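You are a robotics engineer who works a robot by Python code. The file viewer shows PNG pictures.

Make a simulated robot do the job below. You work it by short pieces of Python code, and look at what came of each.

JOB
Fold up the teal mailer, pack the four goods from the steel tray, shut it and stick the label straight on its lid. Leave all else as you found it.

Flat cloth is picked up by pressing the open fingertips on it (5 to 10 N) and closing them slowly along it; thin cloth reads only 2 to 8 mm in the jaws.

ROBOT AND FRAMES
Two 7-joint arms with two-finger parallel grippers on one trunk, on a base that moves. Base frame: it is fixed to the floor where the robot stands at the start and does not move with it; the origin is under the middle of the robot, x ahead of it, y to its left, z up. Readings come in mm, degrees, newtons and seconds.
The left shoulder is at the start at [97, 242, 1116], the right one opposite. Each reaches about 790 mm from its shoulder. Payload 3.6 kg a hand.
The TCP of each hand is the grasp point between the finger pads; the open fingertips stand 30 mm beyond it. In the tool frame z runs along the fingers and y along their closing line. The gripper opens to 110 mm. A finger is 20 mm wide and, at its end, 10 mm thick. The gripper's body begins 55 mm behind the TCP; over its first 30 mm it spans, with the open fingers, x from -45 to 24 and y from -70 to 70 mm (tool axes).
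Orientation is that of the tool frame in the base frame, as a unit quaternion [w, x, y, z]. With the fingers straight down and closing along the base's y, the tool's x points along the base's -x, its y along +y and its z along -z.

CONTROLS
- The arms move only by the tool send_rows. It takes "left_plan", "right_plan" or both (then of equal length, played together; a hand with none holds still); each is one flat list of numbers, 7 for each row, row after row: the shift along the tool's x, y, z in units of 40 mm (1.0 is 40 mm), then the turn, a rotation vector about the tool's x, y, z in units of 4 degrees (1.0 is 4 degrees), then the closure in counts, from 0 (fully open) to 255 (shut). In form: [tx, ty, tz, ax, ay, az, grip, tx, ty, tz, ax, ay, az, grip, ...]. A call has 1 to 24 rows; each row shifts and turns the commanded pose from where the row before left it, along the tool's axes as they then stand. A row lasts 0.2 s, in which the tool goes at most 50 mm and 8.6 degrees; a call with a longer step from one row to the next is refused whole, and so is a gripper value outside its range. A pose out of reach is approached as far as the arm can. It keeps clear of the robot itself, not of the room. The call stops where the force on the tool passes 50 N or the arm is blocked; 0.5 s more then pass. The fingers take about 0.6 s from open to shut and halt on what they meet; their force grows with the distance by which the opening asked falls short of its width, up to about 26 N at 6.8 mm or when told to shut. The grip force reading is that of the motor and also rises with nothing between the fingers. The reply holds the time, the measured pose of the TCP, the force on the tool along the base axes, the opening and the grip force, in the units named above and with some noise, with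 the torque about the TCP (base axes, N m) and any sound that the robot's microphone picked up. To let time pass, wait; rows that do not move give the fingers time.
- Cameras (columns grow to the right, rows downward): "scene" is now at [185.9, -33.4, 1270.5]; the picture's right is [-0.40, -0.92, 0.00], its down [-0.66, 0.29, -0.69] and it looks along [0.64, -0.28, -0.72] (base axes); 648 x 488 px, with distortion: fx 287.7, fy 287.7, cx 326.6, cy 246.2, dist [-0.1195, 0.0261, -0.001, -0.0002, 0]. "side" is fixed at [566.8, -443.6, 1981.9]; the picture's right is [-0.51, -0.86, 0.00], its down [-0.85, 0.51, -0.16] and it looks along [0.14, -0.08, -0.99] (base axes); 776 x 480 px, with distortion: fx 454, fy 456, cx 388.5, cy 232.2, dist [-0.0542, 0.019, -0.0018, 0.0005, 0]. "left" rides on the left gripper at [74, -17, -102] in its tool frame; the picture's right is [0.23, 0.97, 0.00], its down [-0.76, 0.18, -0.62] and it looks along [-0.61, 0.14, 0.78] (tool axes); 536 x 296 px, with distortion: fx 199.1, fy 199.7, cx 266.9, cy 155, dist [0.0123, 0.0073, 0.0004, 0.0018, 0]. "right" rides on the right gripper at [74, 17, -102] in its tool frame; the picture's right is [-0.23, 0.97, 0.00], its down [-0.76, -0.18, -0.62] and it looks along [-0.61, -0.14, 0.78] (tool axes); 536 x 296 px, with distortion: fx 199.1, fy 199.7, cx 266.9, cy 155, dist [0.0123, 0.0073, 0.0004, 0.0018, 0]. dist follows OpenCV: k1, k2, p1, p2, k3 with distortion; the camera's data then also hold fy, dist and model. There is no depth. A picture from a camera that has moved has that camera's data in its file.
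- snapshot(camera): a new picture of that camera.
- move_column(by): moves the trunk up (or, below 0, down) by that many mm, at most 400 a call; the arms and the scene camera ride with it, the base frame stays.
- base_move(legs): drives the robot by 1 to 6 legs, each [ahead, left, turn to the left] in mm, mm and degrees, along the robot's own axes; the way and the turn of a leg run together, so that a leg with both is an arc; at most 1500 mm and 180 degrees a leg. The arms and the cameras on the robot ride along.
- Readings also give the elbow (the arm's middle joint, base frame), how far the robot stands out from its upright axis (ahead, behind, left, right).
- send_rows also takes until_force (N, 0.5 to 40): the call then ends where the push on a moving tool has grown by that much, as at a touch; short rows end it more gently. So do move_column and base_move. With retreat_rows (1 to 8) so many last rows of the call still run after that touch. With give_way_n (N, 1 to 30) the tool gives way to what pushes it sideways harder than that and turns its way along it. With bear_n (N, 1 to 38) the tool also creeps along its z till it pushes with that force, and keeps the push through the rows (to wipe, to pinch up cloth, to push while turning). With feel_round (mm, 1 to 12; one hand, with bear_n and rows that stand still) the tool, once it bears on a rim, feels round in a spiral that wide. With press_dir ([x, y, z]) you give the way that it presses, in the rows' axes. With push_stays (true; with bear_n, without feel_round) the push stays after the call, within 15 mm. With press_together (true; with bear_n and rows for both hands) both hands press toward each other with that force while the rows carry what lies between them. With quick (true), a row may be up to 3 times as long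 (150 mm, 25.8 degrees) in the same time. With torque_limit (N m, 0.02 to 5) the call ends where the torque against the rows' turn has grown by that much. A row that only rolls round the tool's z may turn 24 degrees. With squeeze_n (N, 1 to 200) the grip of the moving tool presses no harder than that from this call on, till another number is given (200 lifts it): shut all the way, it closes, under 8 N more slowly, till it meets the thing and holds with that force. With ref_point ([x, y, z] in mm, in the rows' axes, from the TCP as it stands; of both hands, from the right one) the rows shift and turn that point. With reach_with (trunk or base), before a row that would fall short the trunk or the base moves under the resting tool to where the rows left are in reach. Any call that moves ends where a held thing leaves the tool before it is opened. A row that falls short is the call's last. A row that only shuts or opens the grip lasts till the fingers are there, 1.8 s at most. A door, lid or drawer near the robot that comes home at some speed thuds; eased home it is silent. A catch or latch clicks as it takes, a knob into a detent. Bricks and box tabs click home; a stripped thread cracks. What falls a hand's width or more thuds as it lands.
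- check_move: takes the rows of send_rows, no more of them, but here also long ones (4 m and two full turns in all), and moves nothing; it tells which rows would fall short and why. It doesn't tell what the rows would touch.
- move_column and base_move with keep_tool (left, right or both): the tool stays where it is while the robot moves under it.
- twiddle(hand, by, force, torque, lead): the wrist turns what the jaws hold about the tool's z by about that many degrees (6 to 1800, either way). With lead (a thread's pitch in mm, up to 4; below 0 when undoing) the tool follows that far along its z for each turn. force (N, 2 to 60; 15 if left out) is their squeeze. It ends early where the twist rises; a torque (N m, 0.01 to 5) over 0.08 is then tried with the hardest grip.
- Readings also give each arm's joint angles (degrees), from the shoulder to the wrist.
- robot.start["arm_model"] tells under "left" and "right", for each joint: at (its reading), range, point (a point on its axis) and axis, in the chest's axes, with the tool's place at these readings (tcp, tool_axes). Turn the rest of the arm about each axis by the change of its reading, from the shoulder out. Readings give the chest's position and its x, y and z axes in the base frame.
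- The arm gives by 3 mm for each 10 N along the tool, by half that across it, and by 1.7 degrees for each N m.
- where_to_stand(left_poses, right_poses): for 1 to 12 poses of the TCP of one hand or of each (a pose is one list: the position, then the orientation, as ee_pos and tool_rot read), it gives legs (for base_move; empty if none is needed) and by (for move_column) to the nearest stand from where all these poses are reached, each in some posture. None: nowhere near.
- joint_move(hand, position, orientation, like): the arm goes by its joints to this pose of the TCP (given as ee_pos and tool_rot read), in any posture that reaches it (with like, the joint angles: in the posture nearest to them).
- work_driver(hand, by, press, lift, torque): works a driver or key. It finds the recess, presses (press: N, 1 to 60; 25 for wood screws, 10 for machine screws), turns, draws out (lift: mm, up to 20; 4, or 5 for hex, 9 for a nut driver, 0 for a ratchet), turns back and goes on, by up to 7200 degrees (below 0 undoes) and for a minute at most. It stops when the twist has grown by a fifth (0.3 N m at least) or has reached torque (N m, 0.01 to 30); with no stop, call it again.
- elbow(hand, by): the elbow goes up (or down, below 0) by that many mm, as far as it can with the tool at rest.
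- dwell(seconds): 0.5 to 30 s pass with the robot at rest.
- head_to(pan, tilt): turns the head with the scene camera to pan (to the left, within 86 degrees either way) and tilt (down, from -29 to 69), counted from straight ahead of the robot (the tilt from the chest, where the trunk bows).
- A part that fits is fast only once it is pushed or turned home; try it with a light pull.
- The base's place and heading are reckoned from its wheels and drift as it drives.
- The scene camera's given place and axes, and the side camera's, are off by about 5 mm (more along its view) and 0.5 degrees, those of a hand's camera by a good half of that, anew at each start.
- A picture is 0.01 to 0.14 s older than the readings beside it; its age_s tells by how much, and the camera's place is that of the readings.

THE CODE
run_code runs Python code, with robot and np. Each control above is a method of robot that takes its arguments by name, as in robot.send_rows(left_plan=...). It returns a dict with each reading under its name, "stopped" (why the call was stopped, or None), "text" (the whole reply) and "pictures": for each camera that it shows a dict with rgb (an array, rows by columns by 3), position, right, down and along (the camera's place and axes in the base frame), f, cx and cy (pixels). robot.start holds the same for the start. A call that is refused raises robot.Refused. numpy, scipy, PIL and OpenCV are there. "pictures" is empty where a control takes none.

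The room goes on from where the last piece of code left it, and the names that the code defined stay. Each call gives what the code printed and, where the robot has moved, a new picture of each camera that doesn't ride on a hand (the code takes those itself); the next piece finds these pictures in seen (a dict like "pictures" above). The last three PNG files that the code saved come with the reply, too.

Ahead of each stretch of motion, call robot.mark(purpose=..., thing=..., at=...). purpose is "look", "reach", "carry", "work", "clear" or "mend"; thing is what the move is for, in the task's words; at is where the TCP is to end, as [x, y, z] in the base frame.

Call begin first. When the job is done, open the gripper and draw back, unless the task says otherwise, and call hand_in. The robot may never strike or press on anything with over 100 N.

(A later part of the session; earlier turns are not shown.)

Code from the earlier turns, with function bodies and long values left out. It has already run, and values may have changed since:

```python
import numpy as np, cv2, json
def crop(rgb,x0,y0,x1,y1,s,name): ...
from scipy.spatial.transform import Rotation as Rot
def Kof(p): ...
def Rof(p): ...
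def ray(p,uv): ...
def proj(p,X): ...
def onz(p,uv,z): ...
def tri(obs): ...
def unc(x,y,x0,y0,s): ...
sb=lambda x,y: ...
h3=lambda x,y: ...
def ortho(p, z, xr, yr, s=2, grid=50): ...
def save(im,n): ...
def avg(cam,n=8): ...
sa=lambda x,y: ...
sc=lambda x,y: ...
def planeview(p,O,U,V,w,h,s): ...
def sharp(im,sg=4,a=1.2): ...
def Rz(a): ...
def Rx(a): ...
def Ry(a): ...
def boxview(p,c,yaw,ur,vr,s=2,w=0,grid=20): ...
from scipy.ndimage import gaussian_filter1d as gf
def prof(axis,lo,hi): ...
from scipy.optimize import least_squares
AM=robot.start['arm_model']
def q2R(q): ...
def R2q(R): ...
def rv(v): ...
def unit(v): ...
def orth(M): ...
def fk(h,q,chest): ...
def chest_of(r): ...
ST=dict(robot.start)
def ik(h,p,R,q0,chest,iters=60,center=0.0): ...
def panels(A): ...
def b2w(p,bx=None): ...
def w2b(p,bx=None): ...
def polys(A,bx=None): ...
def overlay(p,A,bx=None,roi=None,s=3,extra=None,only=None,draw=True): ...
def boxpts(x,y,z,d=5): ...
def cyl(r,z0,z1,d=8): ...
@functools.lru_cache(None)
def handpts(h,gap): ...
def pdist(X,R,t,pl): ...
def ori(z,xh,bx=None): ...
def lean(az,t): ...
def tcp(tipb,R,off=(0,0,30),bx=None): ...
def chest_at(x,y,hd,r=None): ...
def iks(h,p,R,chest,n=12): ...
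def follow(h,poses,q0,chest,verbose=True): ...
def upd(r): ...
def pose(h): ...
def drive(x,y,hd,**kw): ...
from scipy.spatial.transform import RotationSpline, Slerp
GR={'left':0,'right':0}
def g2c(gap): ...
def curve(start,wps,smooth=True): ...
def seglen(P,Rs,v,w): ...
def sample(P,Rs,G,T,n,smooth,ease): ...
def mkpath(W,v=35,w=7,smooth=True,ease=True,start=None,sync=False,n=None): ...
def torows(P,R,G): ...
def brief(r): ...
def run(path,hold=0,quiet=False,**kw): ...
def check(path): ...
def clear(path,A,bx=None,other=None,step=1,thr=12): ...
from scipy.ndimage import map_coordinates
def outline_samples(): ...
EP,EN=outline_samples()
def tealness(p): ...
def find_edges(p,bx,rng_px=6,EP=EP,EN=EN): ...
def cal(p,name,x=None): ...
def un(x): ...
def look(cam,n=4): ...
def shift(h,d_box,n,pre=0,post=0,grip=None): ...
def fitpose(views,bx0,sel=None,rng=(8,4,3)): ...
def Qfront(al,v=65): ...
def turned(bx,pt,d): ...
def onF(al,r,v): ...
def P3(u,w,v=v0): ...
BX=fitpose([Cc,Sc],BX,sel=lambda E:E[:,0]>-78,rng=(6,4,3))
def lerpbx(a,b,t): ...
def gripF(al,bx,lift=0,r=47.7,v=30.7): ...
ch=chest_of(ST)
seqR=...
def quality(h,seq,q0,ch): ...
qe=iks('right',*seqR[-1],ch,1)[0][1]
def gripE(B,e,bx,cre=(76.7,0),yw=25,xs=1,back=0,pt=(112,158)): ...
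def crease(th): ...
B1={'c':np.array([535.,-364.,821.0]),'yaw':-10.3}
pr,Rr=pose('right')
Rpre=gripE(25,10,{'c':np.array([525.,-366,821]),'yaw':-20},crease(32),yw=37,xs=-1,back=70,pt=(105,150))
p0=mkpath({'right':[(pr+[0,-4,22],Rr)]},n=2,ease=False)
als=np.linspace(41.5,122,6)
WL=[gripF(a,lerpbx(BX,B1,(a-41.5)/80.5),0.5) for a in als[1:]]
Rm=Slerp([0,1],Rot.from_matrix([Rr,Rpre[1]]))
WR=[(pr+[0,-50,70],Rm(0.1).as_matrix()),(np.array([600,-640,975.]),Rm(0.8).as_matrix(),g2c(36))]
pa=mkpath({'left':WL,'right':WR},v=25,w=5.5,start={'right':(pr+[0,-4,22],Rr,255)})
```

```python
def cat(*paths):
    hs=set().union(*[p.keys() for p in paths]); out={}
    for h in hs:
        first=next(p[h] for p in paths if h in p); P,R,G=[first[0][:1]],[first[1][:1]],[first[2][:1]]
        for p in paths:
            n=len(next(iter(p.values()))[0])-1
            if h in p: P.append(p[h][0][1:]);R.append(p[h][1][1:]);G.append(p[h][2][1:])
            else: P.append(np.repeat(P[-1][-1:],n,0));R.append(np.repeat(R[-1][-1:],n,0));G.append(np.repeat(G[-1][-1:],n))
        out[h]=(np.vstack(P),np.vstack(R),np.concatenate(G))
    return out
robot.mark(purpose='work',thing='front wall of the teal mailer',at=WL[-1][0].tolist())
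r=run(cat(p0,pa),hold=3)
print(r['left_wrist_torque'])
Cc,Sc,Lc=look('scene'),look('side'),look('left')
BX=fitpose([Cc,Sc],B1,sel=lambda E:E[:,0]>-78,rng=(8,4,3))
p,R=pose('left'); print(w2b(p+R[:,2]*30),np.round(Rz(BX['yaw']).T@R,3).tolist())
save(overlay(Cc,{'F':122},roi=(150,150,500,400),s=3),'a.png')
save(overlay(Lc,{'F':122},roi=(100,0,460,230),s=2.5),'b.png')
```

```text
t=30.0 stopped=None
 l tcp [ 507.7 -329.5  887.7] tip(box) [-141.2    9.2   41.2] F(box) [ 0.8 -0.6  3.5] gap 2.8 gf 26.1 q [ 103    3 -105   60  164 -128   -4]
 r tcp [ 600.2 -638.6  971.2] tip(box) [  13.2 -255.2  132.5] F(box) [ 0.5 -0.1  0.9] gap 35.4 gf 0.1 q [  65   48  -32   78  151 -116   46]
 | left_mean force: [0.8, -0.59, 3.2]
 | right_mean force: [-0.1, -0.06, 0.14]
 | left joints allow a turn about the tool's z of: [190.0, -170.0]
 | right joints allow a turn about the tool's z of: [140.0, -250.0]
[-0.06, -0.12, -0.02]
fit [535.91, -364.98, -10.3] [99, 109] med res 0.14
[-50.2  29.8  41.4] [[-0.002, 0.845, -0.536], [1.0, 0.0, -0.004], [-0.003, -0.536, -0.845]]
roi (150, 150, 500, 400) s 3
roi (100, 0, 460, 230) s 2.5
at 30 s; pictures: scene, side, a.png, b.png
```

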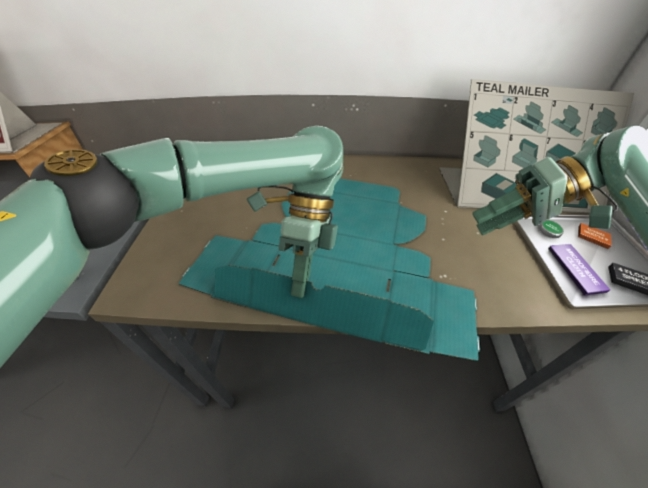

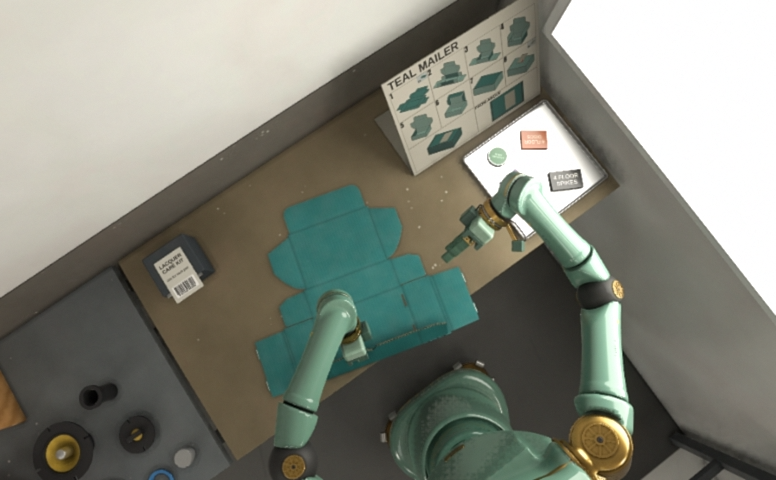

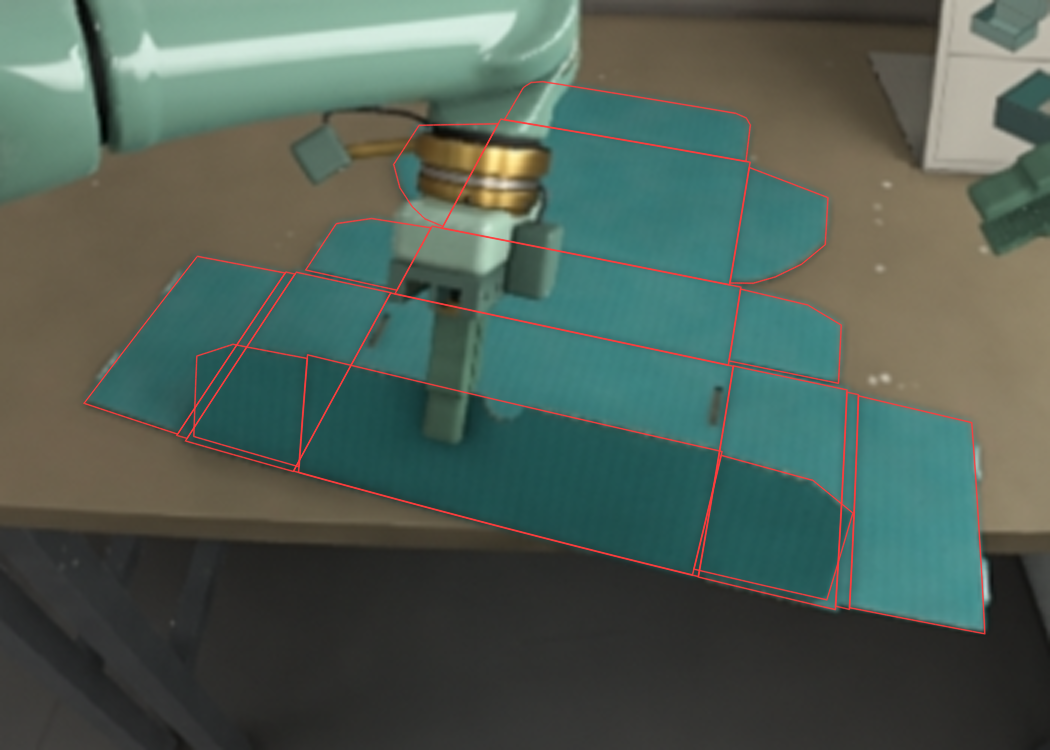

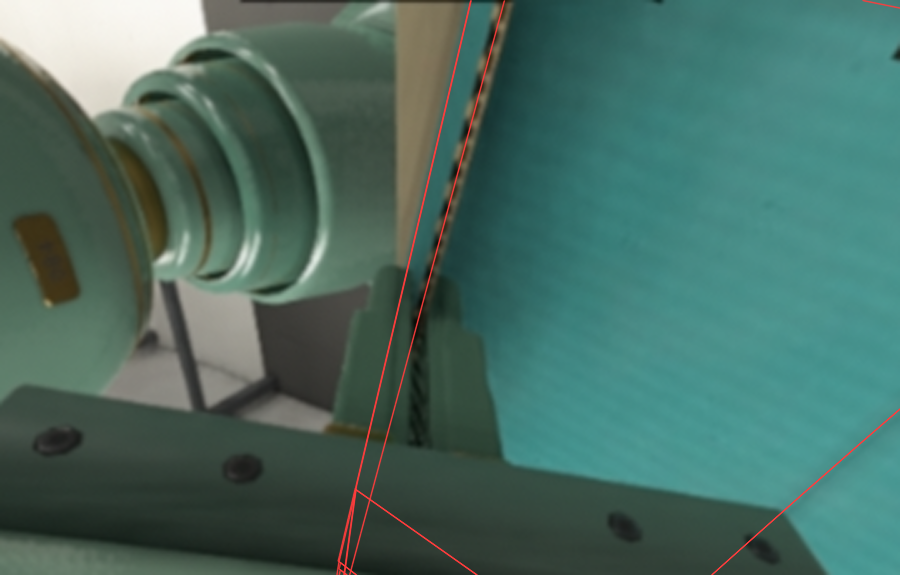

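```python
WL=[gripF(a,BX,0.3,r=49,v=29.8) for a in (106,91)]
robot.mark(purpose='work',thing='front wall of the teal mailer',at=WL[-1][0].tolist())
r=run(mkpath({'left':WL},v=20,w=6),hold=2); print(r['left_wrist_torque'])
GR['left']=g2c(18)
r=upd(robot.send_rows(left_plan=[0,0,0,0,0,0,GR['left']])); brief(r)
Cc,Sc,Lc=look('scene'),look('side'),look('left')
BX=fitpose([Cc,Sc],BX,sel=lambda E:E[:,0]>-78,rng=(4,3))
ex=[polys({'F':a})['F'] for a in (80,100)]
save(overlay(Cc,{'F':90},roi=(190,230,470,370),s=4,only=['F','eFL','eFR']),'a.png')
save(overlay(Lc,{'F':90},roi=(170,0,400,200),s=3,extra=ex,only=['F']),'b.png')
```

```text
t=31.7 stopped=None
 l tcp [ 466.1 -321.1  899.7] tip(box) [-77.1  30.7  48.7] F(box) [0.7 0.5 1.3] gap 2.8 gf 26.1 q [ 104   22  -97  106  122 -102   10]
 r tcp [ 600.2 -638.6  971. ] tip(box) [ 104.3 -234.7  132.5] F(box) [1.3 0.  0.2] gap 35.4 gf 0.0 q [  65   48  -32   78  151 -116   46]
 | left_mean force: [0.17, -0.32, 1.88]
 | right_mean force: [-0.13, -0.1, -0.11]
 | left joints allow a turn about the tool's z of: [210.0, -210.0]
[0.04, -0.14, 0.09]
t=32.5 stopped=None
 l tcp [ 467.2 -321.   899.2] tip(box) [-76.1  31.   48.2] F(box) [ 0.6 -0.8 -0.3] gap 17.6 gf 0.3 q [ 104   22  -97  106  122 -102    9]
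 r tcp [ 600.2 -638.6  971.3] tip(box) [ 104.3 -234.7  132.8] F(box) [-0.3 -0.9  0.2] gap 35.4 gf 0.1 q [  65   48  -32   78  151 -116   46]
 | left_mean force: [-0.03, 0.0, 0.65]
 | right_mean force: [-0.25, 0.03, 0.04]
 | left joints allow a turn about the tool's z of: [210.0, -210.0]
fit [550.08, -366.88, -10.8] [88, 114] med res 0.12
roi (190, 230, 470, 370) s 4
roi (170, 0, 400, 200) s 3
at 33 s; pictures: scene, side, a.png, b.png
```

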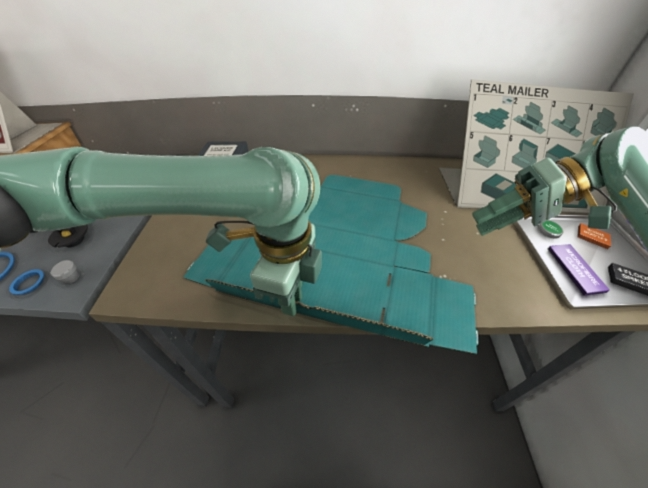

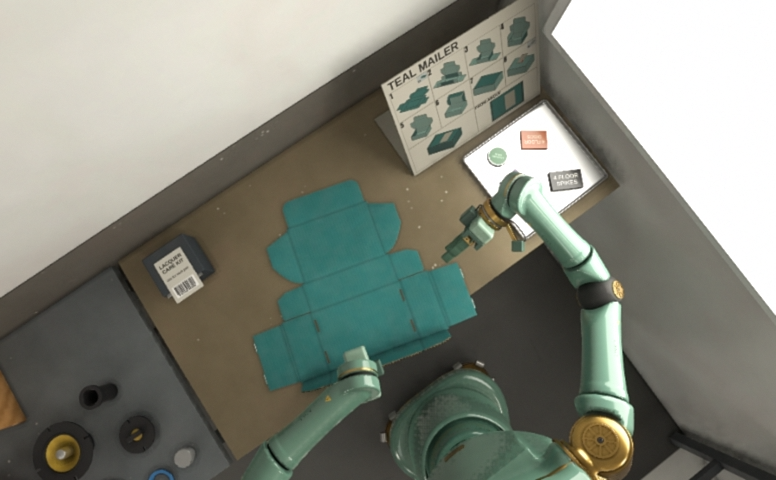

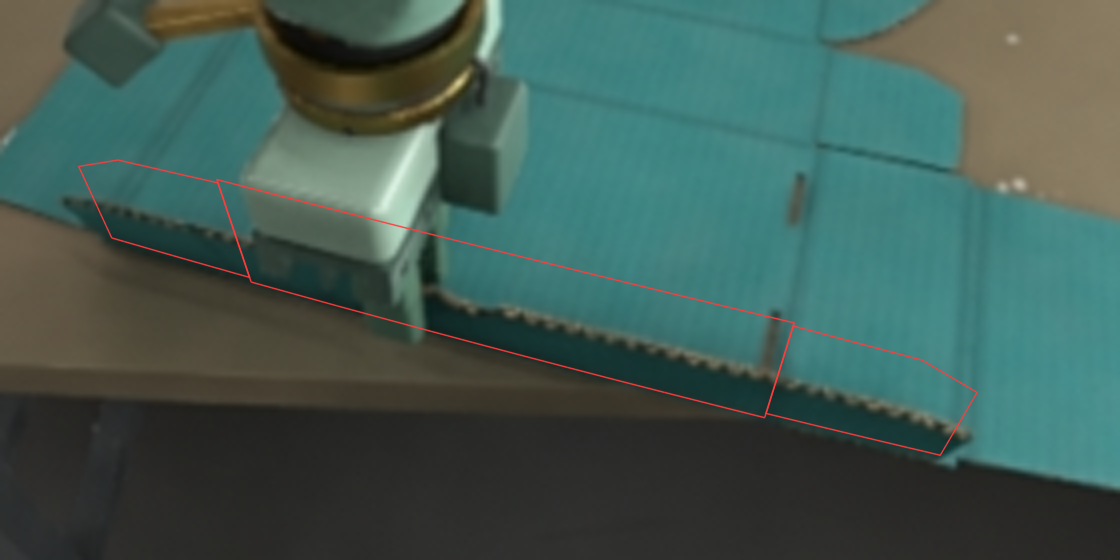

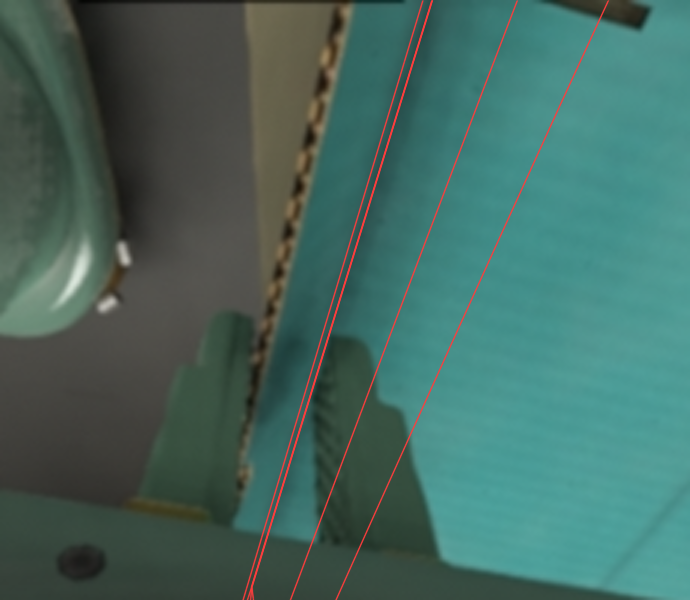

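```python
p,R=pose('left'); tb=w2b(p+R[:,2]*30); print(tb)
vF=tb[1]
B2={'c':np.array([528.,-366.,821.0]),'yaw':-20.}
g0=gripF(73,BX,0,r=46,v=vF)
pa1=mkpath({'left':[g0+(g2c(14),)]},v=10,w=6); pa2=mkpath({'left':[g0+(255,)]},n=2,start={'left':g0+(255,)})
WL=[gripF(73+(42-73)*t,lerpbx(BX,B2,t),1+4*t,r=46,v=vF) for t in (.33,.66,1)]
pa3=mkpath({'left':WL},v=10,w=4,start={'left':g0+(255,)})
check(cat(pa1,pa2,pa3))
robot.mark(purpose='work',thing='teal mailer',at=WL[-1][0].tolist())
r=run(cat(pa1,pa2,pa3),hold=4); print(r['left_wrist_torque'])
Cc,Sc,Rc=look('scene'),look('side'),look('right')
save(overlay(Cc,{'F':42},B2,roi=(150,130,520,400),s=3),'a.png')
save(overlay(Rc,{'F':42},B2,roi=(0,0,536,296),s=2),'b.png')
```

```text
[-90.7  29.6  48.2]
rows 15 check: left hand would fall short: row 14, 15 (row 14: joint 4 at its end (1 is at the shoulder); short by 5.0 mm and 3.0 degrees; the last pose is in reach with the trunk moved by 50.0 mm; with reach_with the robot looks for a place from which the rows are in reach)
t=36.6 stopped=None
 l tcp [ 420.7 -298.3  880.4] tip(box) [-119.8   40.4   37.3] F(box) [-0.2  1.4 -0.3] gap 2.7 gf 25.7 q [  91   38 -104  144   54  -98   29]
 r tcp [ 600.2 -638.4  971.2] tip(box) [  92.  -234.3  132.7] F(box) [-0.1  0.8  0.8] gap 35.4 gf 0.0 q [  65   48  -32   78  151 -116   46]
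 | left hand out of reach, approached as far as the arm can: row 14 (row 14: joint 4 at its end (1 is at the shoulder); short by 5.0 mm and 3.0 degrees)
 | left joints allow a turn about the tool's z of: [240.0, -220.0]
[-0.04, 0.06, 0.0]
roi (150, 130, 520, 400) s 3
roi (0, 0, 536, 296) s 2
at 37 s; pictures: scene, side, a.png, b.png
```

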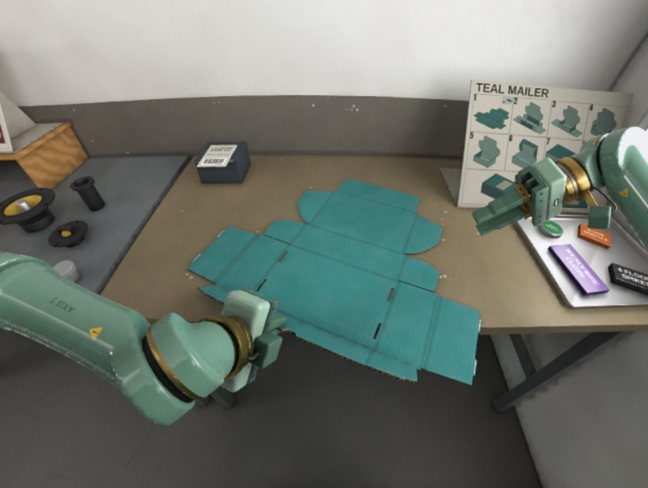

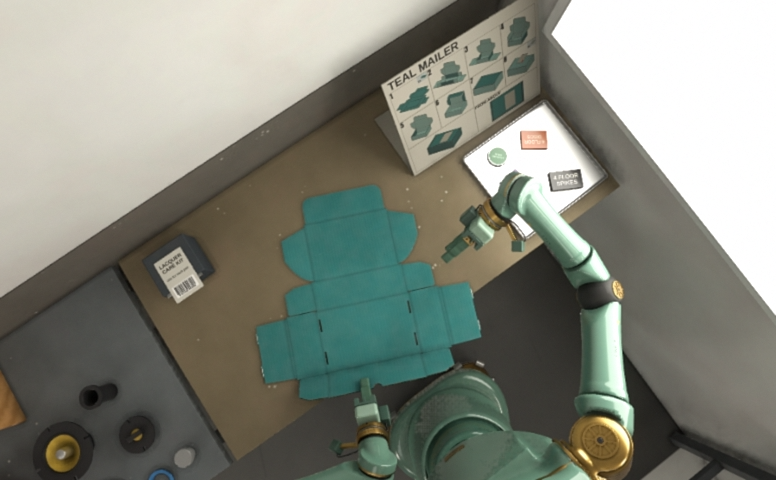

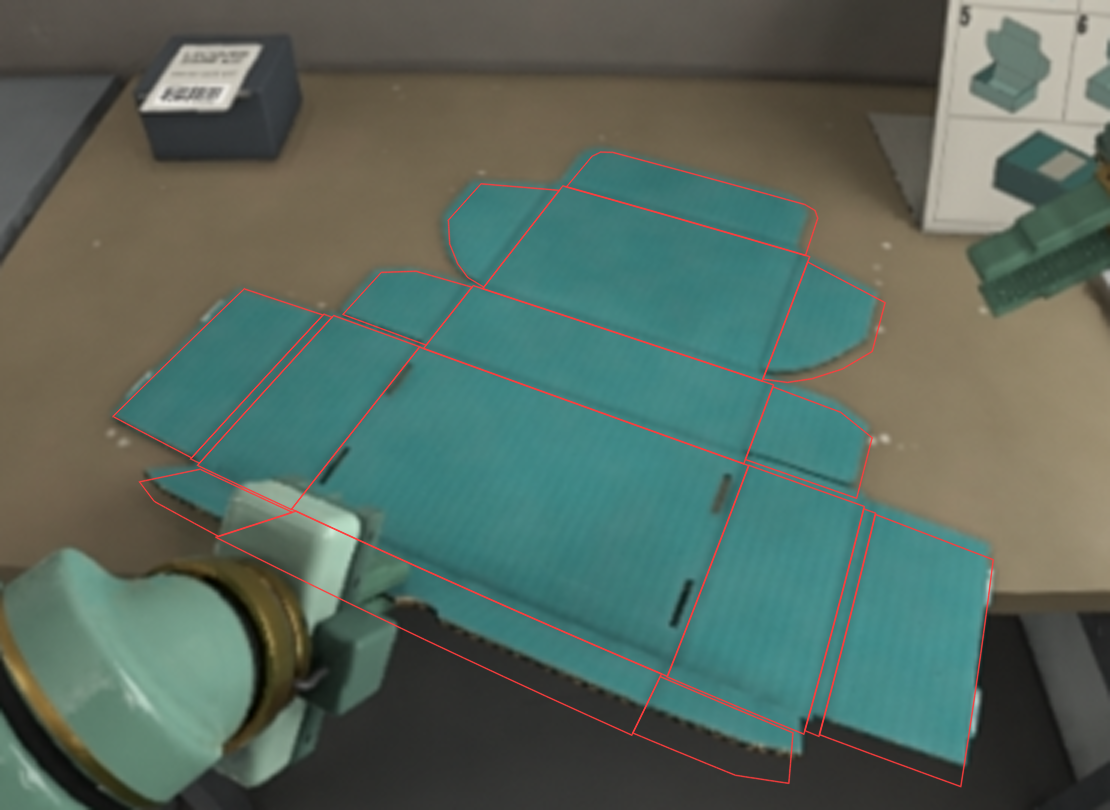

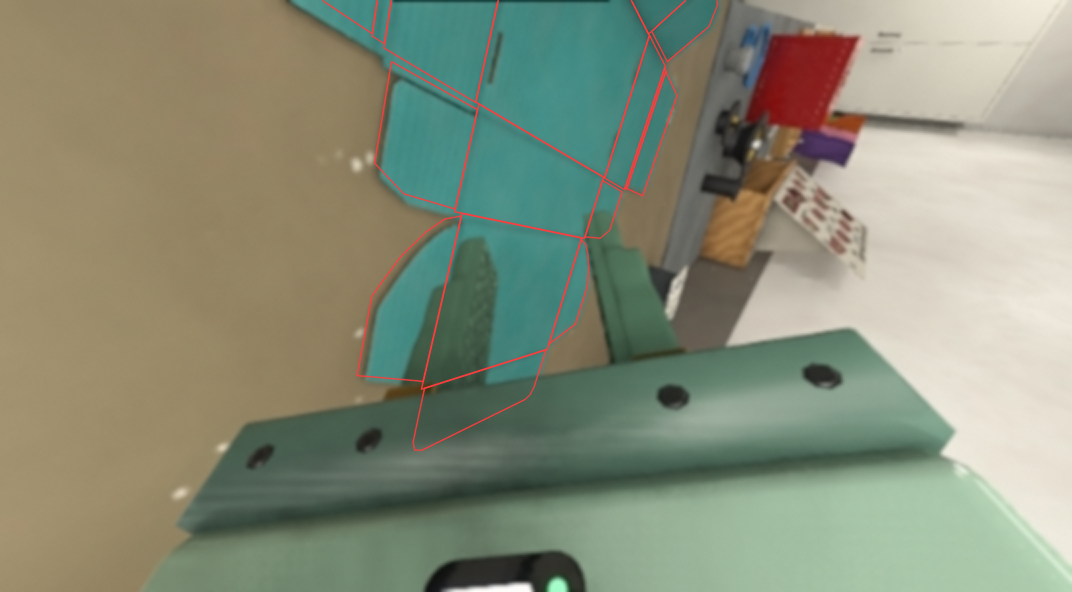

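```python
def BR(bx): return bx['R'] if 'R' in bx else Rz(bx['yaw'])
def b2w(p,bx=None): bx=bx or BX; return np.array(p,float)@BR(bx).T+bx['c']
def w2b(p,bx=None): bx=bx or BX; return (np.array(p,float)-bx['c'])@BR(bx)
def ori(z,xh,bx=None):
    z=unit(z); x=np.array(xh,float); x=unit(x-(x@z)*z); return BR(bx or BX)@np.array([x,np.cross(z,x),z]).T
def tilted(bx,roll,pitch,h,piv):
    "roll>0 lifts the right side, pitch>0 the far end, about the box point piv lifted by h"
    R=Rz(bx['yaw'])@Rx(-roll)@Ry(-pitch); return {'c':b2w(piv,bx)+[0,0,h]-R@np.array(piv,float),'R':R,'yaw':bx['yaw']}
def ok(path):
    r=check(path); return 'every row is in reach' in r['text']
def gripW(B,ld,bx,w=0,yw=0,back=0,pt=(243,133),s=-1):
    Rp_,t,_=panels({'B':B,'lid':ld,'wR':w})['wR']; y=np.radians(yw)
    z=Rp_@np.array([-np.sin(y),np.cos(y),0]); R=ori(z,Rp_@np.array([-1,0,0.]),bx)
    return tcp(Rp_@np.array([pt[0],s*pt[1],0])+t-z*back,R,bx=bx),R
piv=(-76.7,vF,0); ch=chest_of(ST)
for cx,yaw in [(535,-10),(535,-16),(545,-16),(545,-22)]:
  b={'c':np.array([cx,-366.,821.]),'yaw':yaw}; bt=tilted(b,14,0,45,piv)
  wl,ml,ql=quality('left',[gripF(70,bt,r=46,v=vF),gripF(85,b,r=46,v=vF),gripF(55,b,r=46,v=vF)],ST['left_joint angles'],ch)
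  print(cx,yaw,'L',wl,ml,np.round(ql[0]),np.round(ql[2]))
  for yw in (0,12):
    w,m,qs=quality('right',[gripW(0,0,bt,yw=yw,back=60),gripW(0,0,bt,yw=yw),gripW(35,0,b,yw=yw),gripW(90,0,b,yw=yw),gripW(138,0,b,yw=yw)],ST['right_joint angles'],ch)
    print('   R',yw,w,m,[np.round(q) for q in (qs[1],qs[3],qs[4])],fk('right',qs[4],ch)[2][3])
```

```text
535 -10 L 0.0 5.5 [ 99.  40. -89. 131.  97. -87.  15.] [  95.   29. -102.  139.   74. -108.   42.]
   R 0 0.5 9.1 [array([  81.,   14.,    8.,   11.,  107., -106.,   24.]), array([  36.,   11.,   11.,   99.,  127., -104.,  -23.]), array([ 10.,  11.,  10., 121., 125., -96., -78.])] [ 164.7 -707.7  810.8]
   R 12 48.9 12.7 [array([  78.,    7.,   49.,   24.,   75., -130.,   38.]), array([  40.,   16.,    7.,  102.,  123., -109.,  -13.]), array([  7.,  11.,  10., 131., 110., -90., -70.])] [ 149.  -713.3  811.1]
535 -16 L 0.0 4.8 [100.  43. -89. 129.  99. -83.   3.] [  90.   35.  -98.  139.   70. -102.   28.]
   R 0 0.0 15.9 [array([ 60.,  20.,  -3.,  50., 120., -98.,  41.]), array([ 30.,  12.,  11., 108., 121., -95., -23.]), array([  4.,   9.,   9., 128., 117., -87., -80.])] [ 130.8 -702.   808.9]
   R 12 19.1 2.0 [array([  84.,   16.,   33.,    4.,   86., -116.,   26.]), array([  34.,   16.,    8.,  111.,  117., -103.,  -11.]), array([  1.,   9.,   8., 138., 100., -83., -70.])] [ 116.7 -704.8  810.2]
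545 -16 L 0.0 6.6 [100.  42. -89. 127.  99. -82.   2.] [  90.   35.  -97.  137.   69. -101.   25.]
   R 0 0.0 17.7 [array([ 63.,  19.,  -2.,  44., 119., -99.,  39.]), array([ 31.,  12.,  12., 106., 121., -96., -24.]), array([  6.,   9.,   9., 126., 117., -88., -80.])] [ 141.  -700.2  808.5]
   R 12 29.7 7.9 [array([  77.,   12.,   32.,   22.,   93., -124.,   38.]), array([  36.,   15.,    9.,  109.,  116., -104.,  -11.]), array([  3.,   9.,   8., 136., 100., -84., -70.])] [ 127.1 -703.2  809.3]
545 -22 L 0.0 7.0 [101.  44. -90. 124. 102. -79. -10.] [ 87.  40. -93. 137.  68. -94.  11.]
   R 0 0.0 11.4 [array([ 52.,  23.,  -2.,  63., 117., -90.,  46.]), array([ 25.,  13.,  12., 114., 114., -88., -23.]), array([ -0.,   8.,   7., 133., 108., -78., -82.])] [ 107.8 -697.3  809.7]
   R 12 0.1 2.1 [array([  66.,   20.,   -0.,   39.,  125., -111.,   43.]), array([ 30.,  19.,   8., 117., 110., -94., -10.]), array([ -2.,   9.,   3., 142.,  87., -74., -69.])] [  96.6 -705.2  812.5]
at 37 s; pictures: none, as the robot has not moved
```

```python
B3={'c':np.array([540.,-366.,821.]),'yaw':-16.}; B3t=tilted(B3,14,0,45,piv)
W={'left':[gripF(68,B3t,r=46,v=vF)],'right':[gripW(-5,5,B3t,back=75,yw=-4)+(g2c(50),)]}
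pa=mkpath(W,v=12,w=4); clear(pa,{'F':68,'B':-5,'lid':5},bx=B3t,thr=20)
if ok(pa):
    robot.mark(purpose='reach',thing='lid of the teal mailer',at=W['right'][0][0].tolist())
    r=run(pa,hold=2); print(r['left_wrist_torque'])
    Cc,Sc,Rc=look('scene'),look('side'),look('right')
    save(overlay(Cc,{'F':68},B3t,roi=(150,130,520,400),s=3),'a.png')
    save(overlay(Rc,{'F':68},B3t,roi=(0,0,536,296),s=2),'b.png')
```

```text
near: {('l', 'fing', 'F'): (0.0, 8)}
rows 11 check: every row is in reach
t=39.3 stopped=None
 l tcp [ 450.5 -291.2  934.6] tip(box) [-101.2   48.    86.7] F(box) [0.6 0.4 0.2] gap 2.7 gf 25.6 q [103  43 -93 130  95 -79   4]
 r tcp [ 701.  -654.5  924.5] tip(box) [ 206.7 -225.5   96.3] F(box) [-0.2  0.9  0.4] gap 49.7 gf 0.0 q [ 56  38 -20  60 139 -86  37]
 | left_mean force: [-0.01, -0.11, -0.06]
 | right_mean force: [0.24, -0.15, -0.47]
 | left joints allow a turn about the tool's z of: [170.0, -170.0]
 | right joints allow a turn about the tool's z of: [150.0, -230.0]
[0.22, -0.07, -0.01]
roi (150, 130, 520, 400) s 3
roi (0, 0, 536, 296) s 2
at 39 s; pictures: scene, side, a.png, b.png
```

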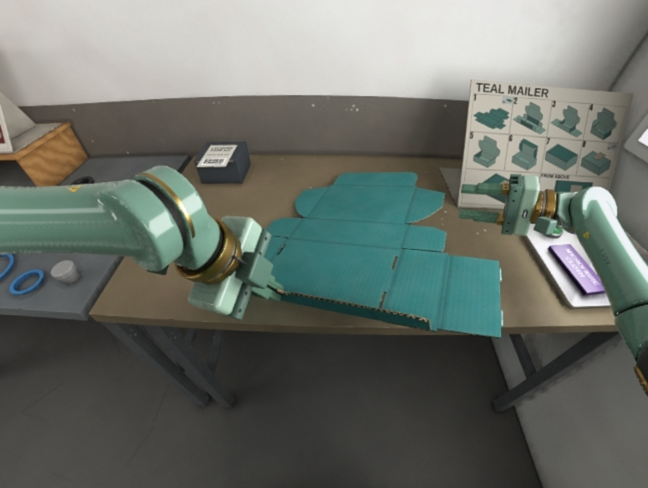

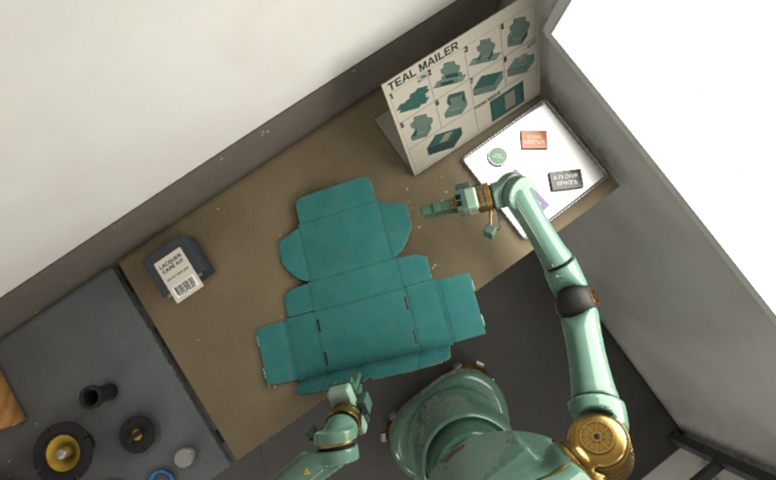

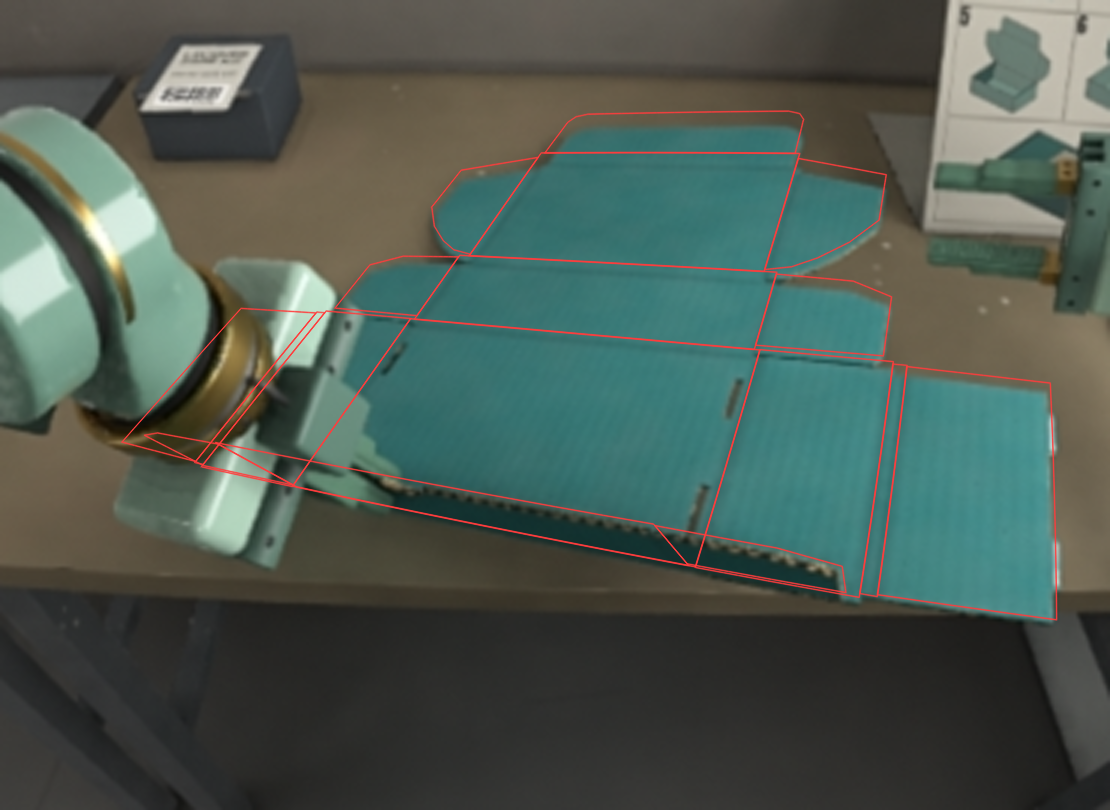

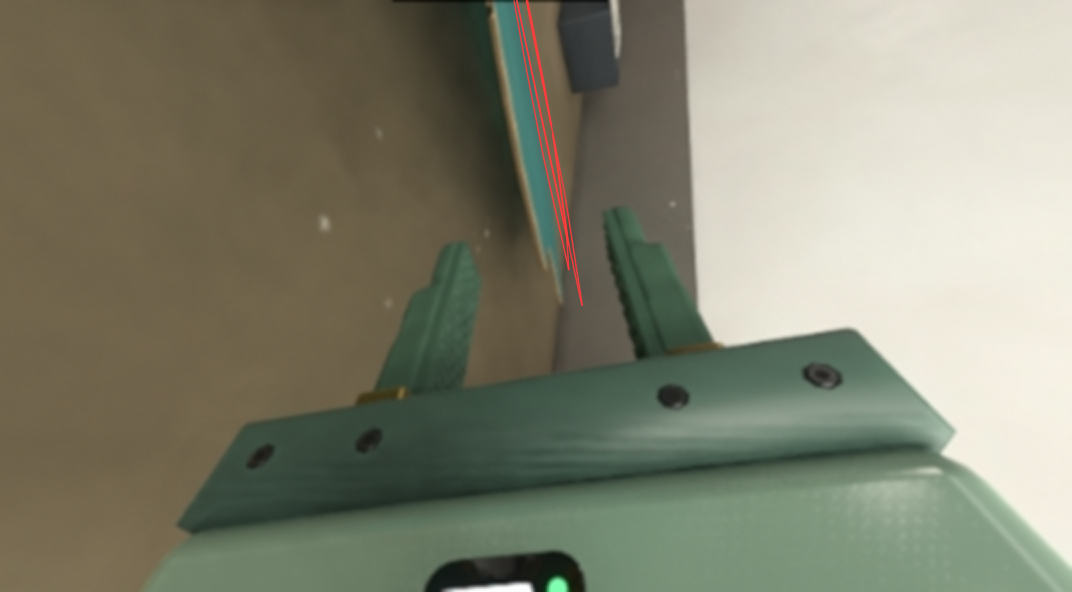

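```python
pn0=panels({})
own=np.array([min(pn0,key=lambda k:pdist((EP[i]-EN[i]*3)[None],*pn0[k])[0]) for i in range(len(EP))])
def edgepts(A,bx,m):
    pn=panels(A); P=np.array([pn[k][0]@(p*0.998+[0,0,0.8])+pn[k][1] for k,p in zip(own[m],EP[m])]); N=np.array([pn[k][0]@n for k,n in zip(own[m],EN[m])])
    Tn=np.array([pn[k][0]@np.cross(n,[0,0,1]) for k,n in zip(own[m],EN[m])])
    return b2w(P,bx),N@BR(bx).T,Tn@BR(bx).T
def find3(p,P,N,Tn,rng_px):
    T=tealness(p); f=p['rgb'].astype(float); Tl=(f[...,1]+f[...,2])/2-f[...,0]; GB=f[...,1]-f[...,2]; H,W=T.shape
    uv=proj(p,P); ut=proj(p,P+Tn)-uv; un=proj(p,P+N)-uv
    n=np.c_[-ut[:,1],ut[:,0]]; n/=np.linalg.norm(n,axis=1)[:,None]+1e-9; n*=np.sign((n*un).sum(1))[:,None]
    out=[]; ss=np.arange(-rng_px-3,rng_px+3.01,.25)
    for i in range(len(uv)):
        if not(10<uv[i,0]<W-10 and 10<uv[i,1]<H-10): continue
        c=(uv[i]+ss[:,None]*n[i])[:,::-1].T
        t=map_coordinates(T,c,order=1); tl=map_coordinates(Tl,c,order=1); gb=map_coordinates(GB,c,order=1)
        d=-gf(tl,2,order=1); k=12+np.argmax(d[12:-12])
        if t[k-12]>0.3 and t[k+12]<0.05 and gb[k-12]<16:
            w=np.maximum(d[k-8:k+9],0)**2; out.append((i,uv[i]+n[i]*(w@ss[k-8:k+9]/w.sum()),n[i]))
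    return out
def fit3(views,bx0,A0,free,pose6=False,skip=(),rng=(8,5,3)):
    m=~np.isin(own,skip); npz=6 if pose6 else 3
    def mk(x):
        A=dict(A0); A.update(zip(free,x[npz:]))
        if pose6: return A,{'c':bx0['c']+x[:3],'R':rv(np.radians(x[3:6]))@BR(bx0),'yaw':bx0['yaw']+x[5]}
        return A,{'c':bx0['c']+[x[0],x[1],0],'yaw':bx0['yaw']+x[2]}
    x0=np.r_[np.zeros(npz),[A0.get(k,0.) for k in free]]; x=x0.copy()
    for rr in rng:
        E=edgepts(*mk(x),m); obs=[find3(p,*E,rr) for p in views]
        def res(x):
            P=edgepts(*mk(x),m)[0]; r=[]
            for p,ob in zip(views,obs):
                if ob: r+=list(((proj(p,P[[o[0] for o in ob]])-np.array([o[1] for o in ob]))*np.array([o[2] for o in ob])).sum(1))
            return np.r_[r,(x-x0)/60]
        so=least_squares(res,x,loss='cauchy',f_scale=.7,max_nfev=25); x=so.x
    A,bx=mk(x); print('fit c',bx['c'],'yaw %.1f'%bx['yaw'],x[:npz],{k:round(float(A[k]),1) for k in free},[len(o) for o in obs],'res %.2f'%np.median(np.abs(so.fun)))
    return A,bx
A1,bx=fit3([Cc,Sc],tilted(B3,14,-2,44,piv),{'F':70},['B','lid','T','oR','oL','wR','wL'],True,skip=('F','eFL','eFR'))
gw=gripW(A1['B'],A1['lid'],bx,w=A1['wR'],yw=-4)
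p,R=pose('right'); print('target in tool frame',R.T@(gw[0]-p),np.degrees(Rot.from_matrix(R.T@gw[1]).as_rotvec()))
save(overlay(Rc,A1,bx,roi=(170,0,400,200),s=3),'b.png')
```

```text
fit c [ 539.1 -364.6  870.5] yaw -16.1 [-1.   1.1  0.9  0.2 -0.2 -0.1] {'B': 1.0, 'lid': -1.1, 'T': -0.2, 'oR': -0.0, 'oL': 6.3, 'wR': -0.0, 'wL': 0.0} [92, 118] res 0.12
target in tool frame [-0.1 -3.5 77. ] [ 0.  -0.4  1.7]
roi (170, 0, 400, 200) s 3
at 39 s; pictures: b.png
```

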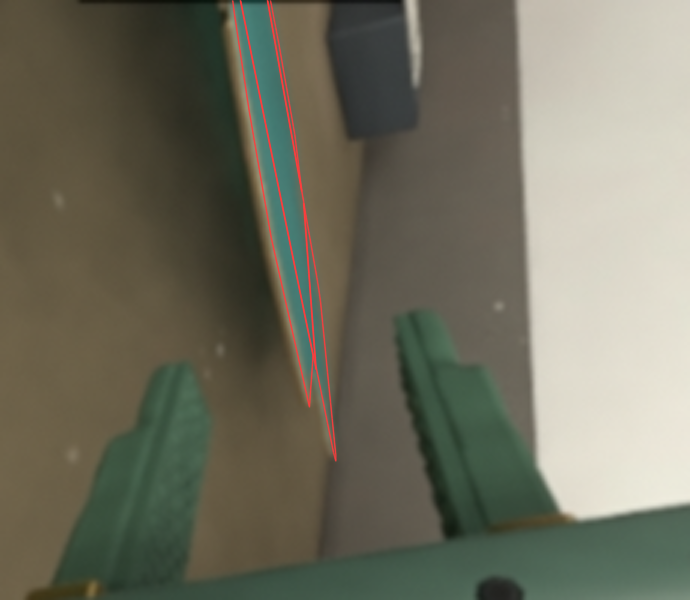

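```python
pa=mkpath({'right':[gw+(g2c(24),)]},v=16)
pb=mkpath({'right':[gw+(255,)]},n=2,start={'right':gw+(255,)})
robot.mark(purpose='reach',thing='lid of the teal mailer',at=gw[0].tolist())
if ok(pa):
    r=run(cat(pa,pb),hold=2)
    Cc,Sc,Rc=look('scene'),look('side'),look('right')
    A1,bx=fit3([Cc,Sc],bx,A1,['B','lid','T','oR','oL','wR','wL'],True,skip=('F','eFL','eFR'),rng=(4,3))
    p,R=pose('right'); Rp_,t,_=panels(A1)['wR']; print('tip on wing',(w2b(p+R[:,2]*30,bx)-t)@Rp_,np.round(Rp_.T@BR(bx).T@R,3).tolist())
    p,R=pose('left'); print('left tip',w2b(p+R[:,2]*30,bx),np.round(BR(bx).T@R,3).tolist())
for B,ld,F in [(35,8,70),(90,0,66),(120,-5,60),(140,-10,60)]:
    gl=gripF(F,B3,r=46,v=vF);gr=gripW(B,ld,B3,yw=-4)
    print(B,end=' ');clear({'left':([gl[0]]*2,[gl[1]]*2,[249]*2),'right':([gr[0]]*2,[gr[1]]*2,[249]*2)},{'F':F,'B':B,'lid':ld},bx=B3,thr=30)
```

```text
rows 5 check: every row is in reach
t=41.7 stopped=None
 l tcp [ 450.6 -291.   935.1] tip(box) [-101.3   48.1   87.2] F(box) [-0.6  0.5 -0.4] gap 2.7 gf 25.8 q [103  44 -93 130  95 -78   4]
 r tcp [ 725.7 -582.7  902.4] tip(box) [ 217.5 -150.4   74. ] F(box) [-0.1 -0.6 -0.2] gap 2.2 gf 26.4 q [ 59  29 -24  55 131 -78  36]
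 | left_mean force: [0.03, -0.4, 0.09]
 | right_mean force: [-0.04, 0.7, -0.16]
 | right joints allow a turn about the tool's z of: [150.0, -220.0]
fit c [ 538.8 -364.6  871. ] yaw -16.0 [-0.3  0.1  0.5 -0.2  0.1  0. ] {'B': 1.2, 'lid': -1.5, 'T': -0.2, 'oR': -0.0, 'oL': 6.6, 'wR': -0.4, 'wL': 0.2} [84, 115] res 0.12
tip on wing [ 242.  -130.9   -1. ] [[-0.998, -0.005, 0.065], [0.065, 0.011, 0.998], [-0.006, 1.0, -0.01]]
left tip [-95.3  29.3  42.5] [[-0.003, 0.914, 0.406], [1.0, 0.004, -0.003], [-0.005, 0.406, -0.914]]
35 near: {('l', 'fing', 'F'): (1.5, 1), ('r', 'fing', 'lid'): (22.9, 1), ('r', 'fing', 'wR'): (1.5, 1)}
90 near: {('l', 'fing', 'F'): (1.5, 1), ('r', 'fing', 'lid'): (22.9, 1), ('r', 'fing', 'wR'): (1.5, 1)}
120 near: {('l', 'fing', 'F'): (1.5, 1), ('r', 'fing', 'lid'): (22.9, 1), ('r', 'fing', 'wR'): (1.5, 1)}
140 near: {('l', 'fing', 'F'): (1.5, 1), ('l', 'body', 'lid'): (21.2, 0), ('l', 'body', 'T'): (11.9, 1), ('r', 'fing', 'lid'): (22.9, 1), ('r', 'fing', 'wR'): (1.5, 1), ('r', 'body', 'iR'): (10.2, 0), ('r', 'body', 'table'): (15.1, 0)}
at 42 s; pictures: scene, side
```

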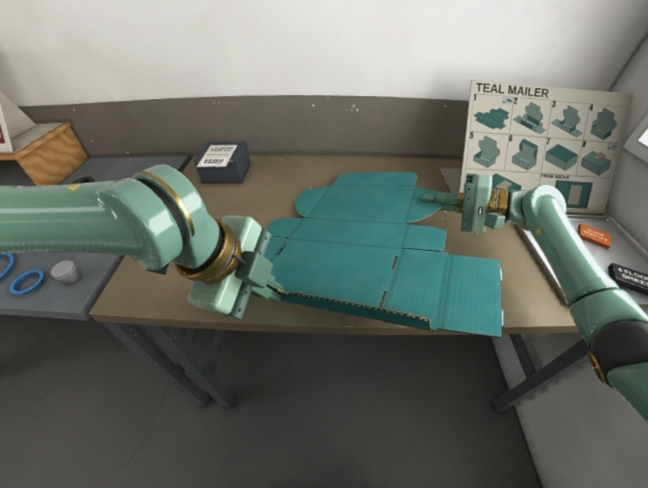

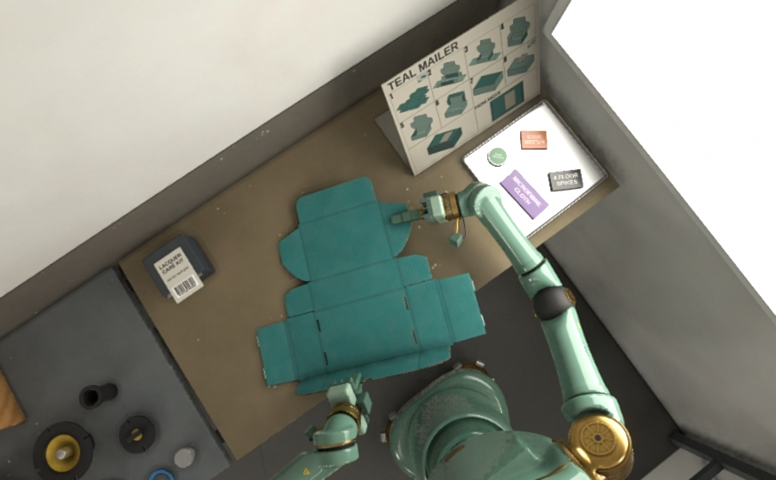

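```python
def lerp3(a,b,t):
    pa_,pb_=b2w(piv,a),b2w(piv,b); R=Slerp([0,1],Rot.from_matrix([BR(a),BR(b)]))(t).as_matrix()
    return {'c':pa_+(pb_-pa_)*t-R@np.array(piv),'R':R,'yaw':a['yaw']+(b['yaw']-a['yaw'])*t}
def both(b,F,B,ld,du=1.0): return gripF(F,b,r=46.4,v=29.3),gripW(B,ld,b,yw=-3.7,pt=(242+du,130.9))
seq=[both(lerp3(bx,B3,t),F,B,ld,du) for t,F,B,ld,du in [(.15,67,7,5,0),(.4,68,16,8,.3),(.7,70,28,8,.7),(1,72,42,8,1),(1,72,55,6,1),(1,71,68,3,1),(1,70,80,1,1),(1,68,92,0,1)]]
pa=mkpath({'left':[s[0] for s in seq],'right':[s[1] for s in seq]},v=15,w=4.6,sync=True)
clear(pa,{},bx=B3,thr=0)
if ok(pa):
    robot.mark(purpose='work',thing='back wall of the teal mailer',at=seq[-1][1][0].tolist())
    r=run(pa,hold=2); print(r['left_wrist_torque'],r['right_wrist_torque'])
    Cc,Sc,Rc=look('scene'),look('side'),look('right')
    BX=dict(B3)
    save(overlay(Cc,{'F':68,'B':92},BX,roi=(150,70,520,400),s=2.5),'a.png')
```

```text
near: {}
rows 21 check: every row is in reach
t=46.4 stopped=None
 l tcp [ 446.  -309.3  894.4] tip(box) [-102.    35.9   45.5] F(box) [-4.3  2.   4.5] gap 2.7 gf 25.6 q [ 105   31 -102  128   90  -90   17]
 r tcp [ 564.5 -540.7  985.6] tip(box) [  49.6 -138.3  166.6] F(box) [ 3.3 -2.4  0.7] gap 2.3 gf 26.1 q [ 27  20   4 107 124 -80 -37]
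 | left_mean force: [-3.36, 3.13, 5.49]
 | right_mean force: [2.53, -3.1, 0.77]
 | left joints allow a turn about the tool's z of: [190.0, -150.0]
 | right joints allow a turn about the tool's z of: [250.0, -170.0]
[-0.15, 0.16, -0.12] [-0.06, -0.28, -0.2]
roi (150, 70, 520, 400) s 2.5
at 46 s; pictures: scene, side, a.png
```

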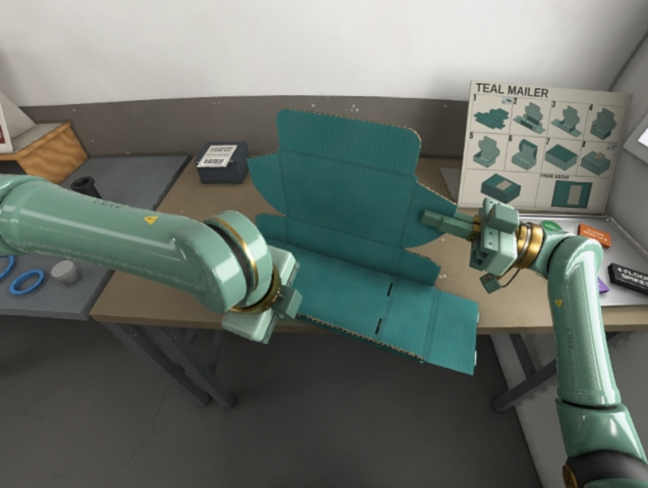

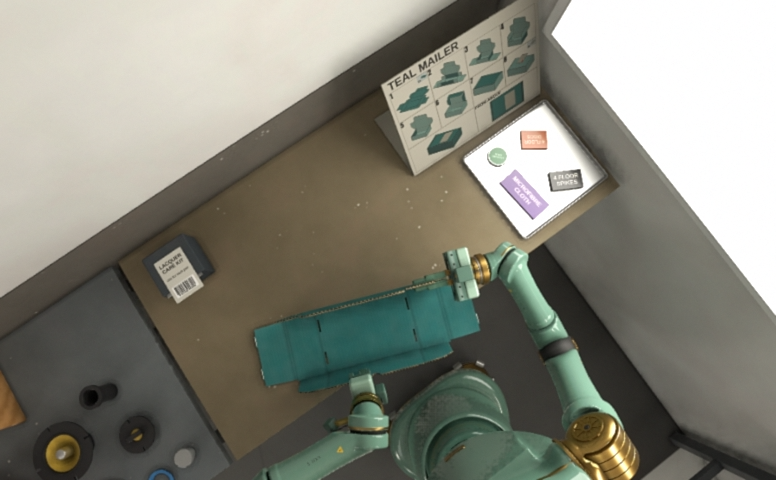

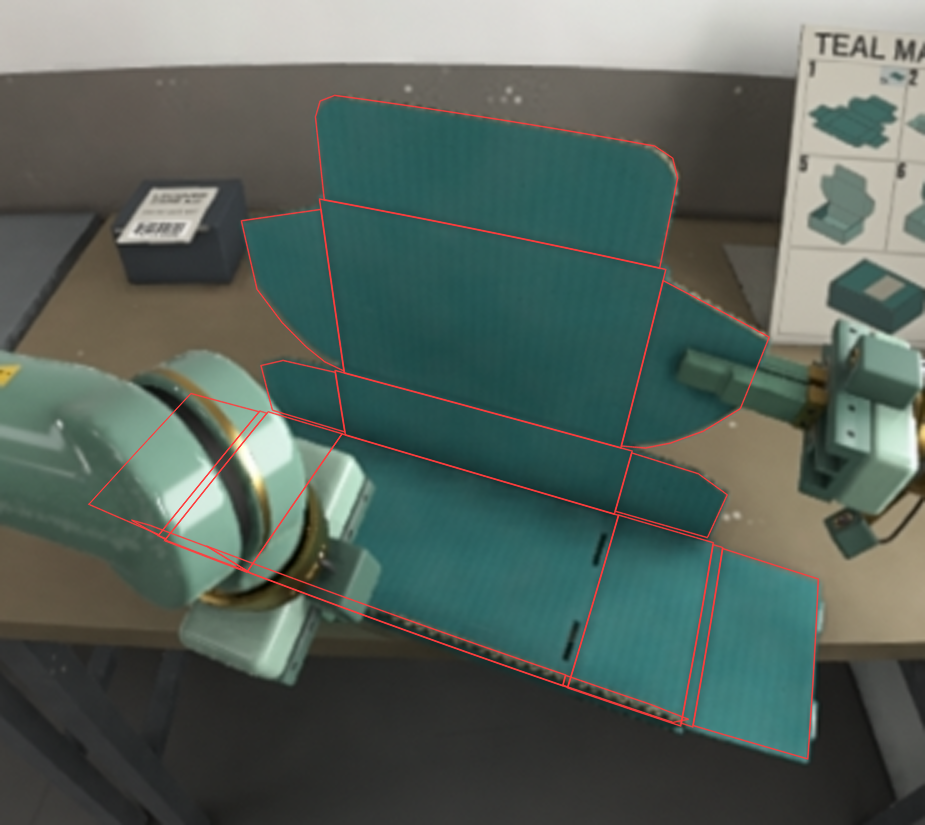

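```python
B3u={'c':B3['c']+[0,0,0.6],'yaw':B3['yaw']}
seq=[both(B3u,F,B,ld,.3) for F,B,ld in [(65,105,-2),(62,120,-5),(60,138,-9)]]
pa=mkpath({'left':[s[0] for s in seq],'right':[s[1] for s in seq]},v=16,w=4.6,sync=True)
if ok(pa):
    robot.mark(purpose='work',thing='back wall of the teal mailer',at=seq[-1][1][0].tolist())
    r=run(pa,hold=6); print(r['left_wrist_torque'],r['right_wrist_torque'])
    Cc,Sc,Rc=look('scene'),look('side'),look('right')
    save(overlay(Rc,{'F':60,'B':138,'lid':-9},BX,roi=(0,0,536,296),s=2),'a.png')
```

```text
rows 8 check: every row is in reach
t=49.3 stopped=None
 l tcp [ 436.  -306.7  889.7] tip(box) [-101.1   28.3   42.9] F(box) [-4.8  1.6 10. ] gap 2.7 gf 26.4 q [ 102   33 -104  136   76  -93   26]
 r tcp [ 461.5 -510.4  943.2] tip(box) [ -36.7 -130.5  123.7] F(box) [ 4.5 -3.7  1.2] gap 2.9 gf 25.7 q [  9   9   9 124 121 -88 -72]
 | left_mean force: [-4.83, 3.46, 10.1]
 | right_mean force: [3.0, -4.63, 1.3]
 | left joints allow a turn about the tool's z of: [230.0, -150.0]
 | right joints allow a turn about the tool's z of: [300.0, -100.0]
[0.01, -0.02, -0.26] [-0.05, -0.5, -0.2]
roi (0, 0, 536, 296) s 2
at 49 s; pictures: scene, side, a.png
```

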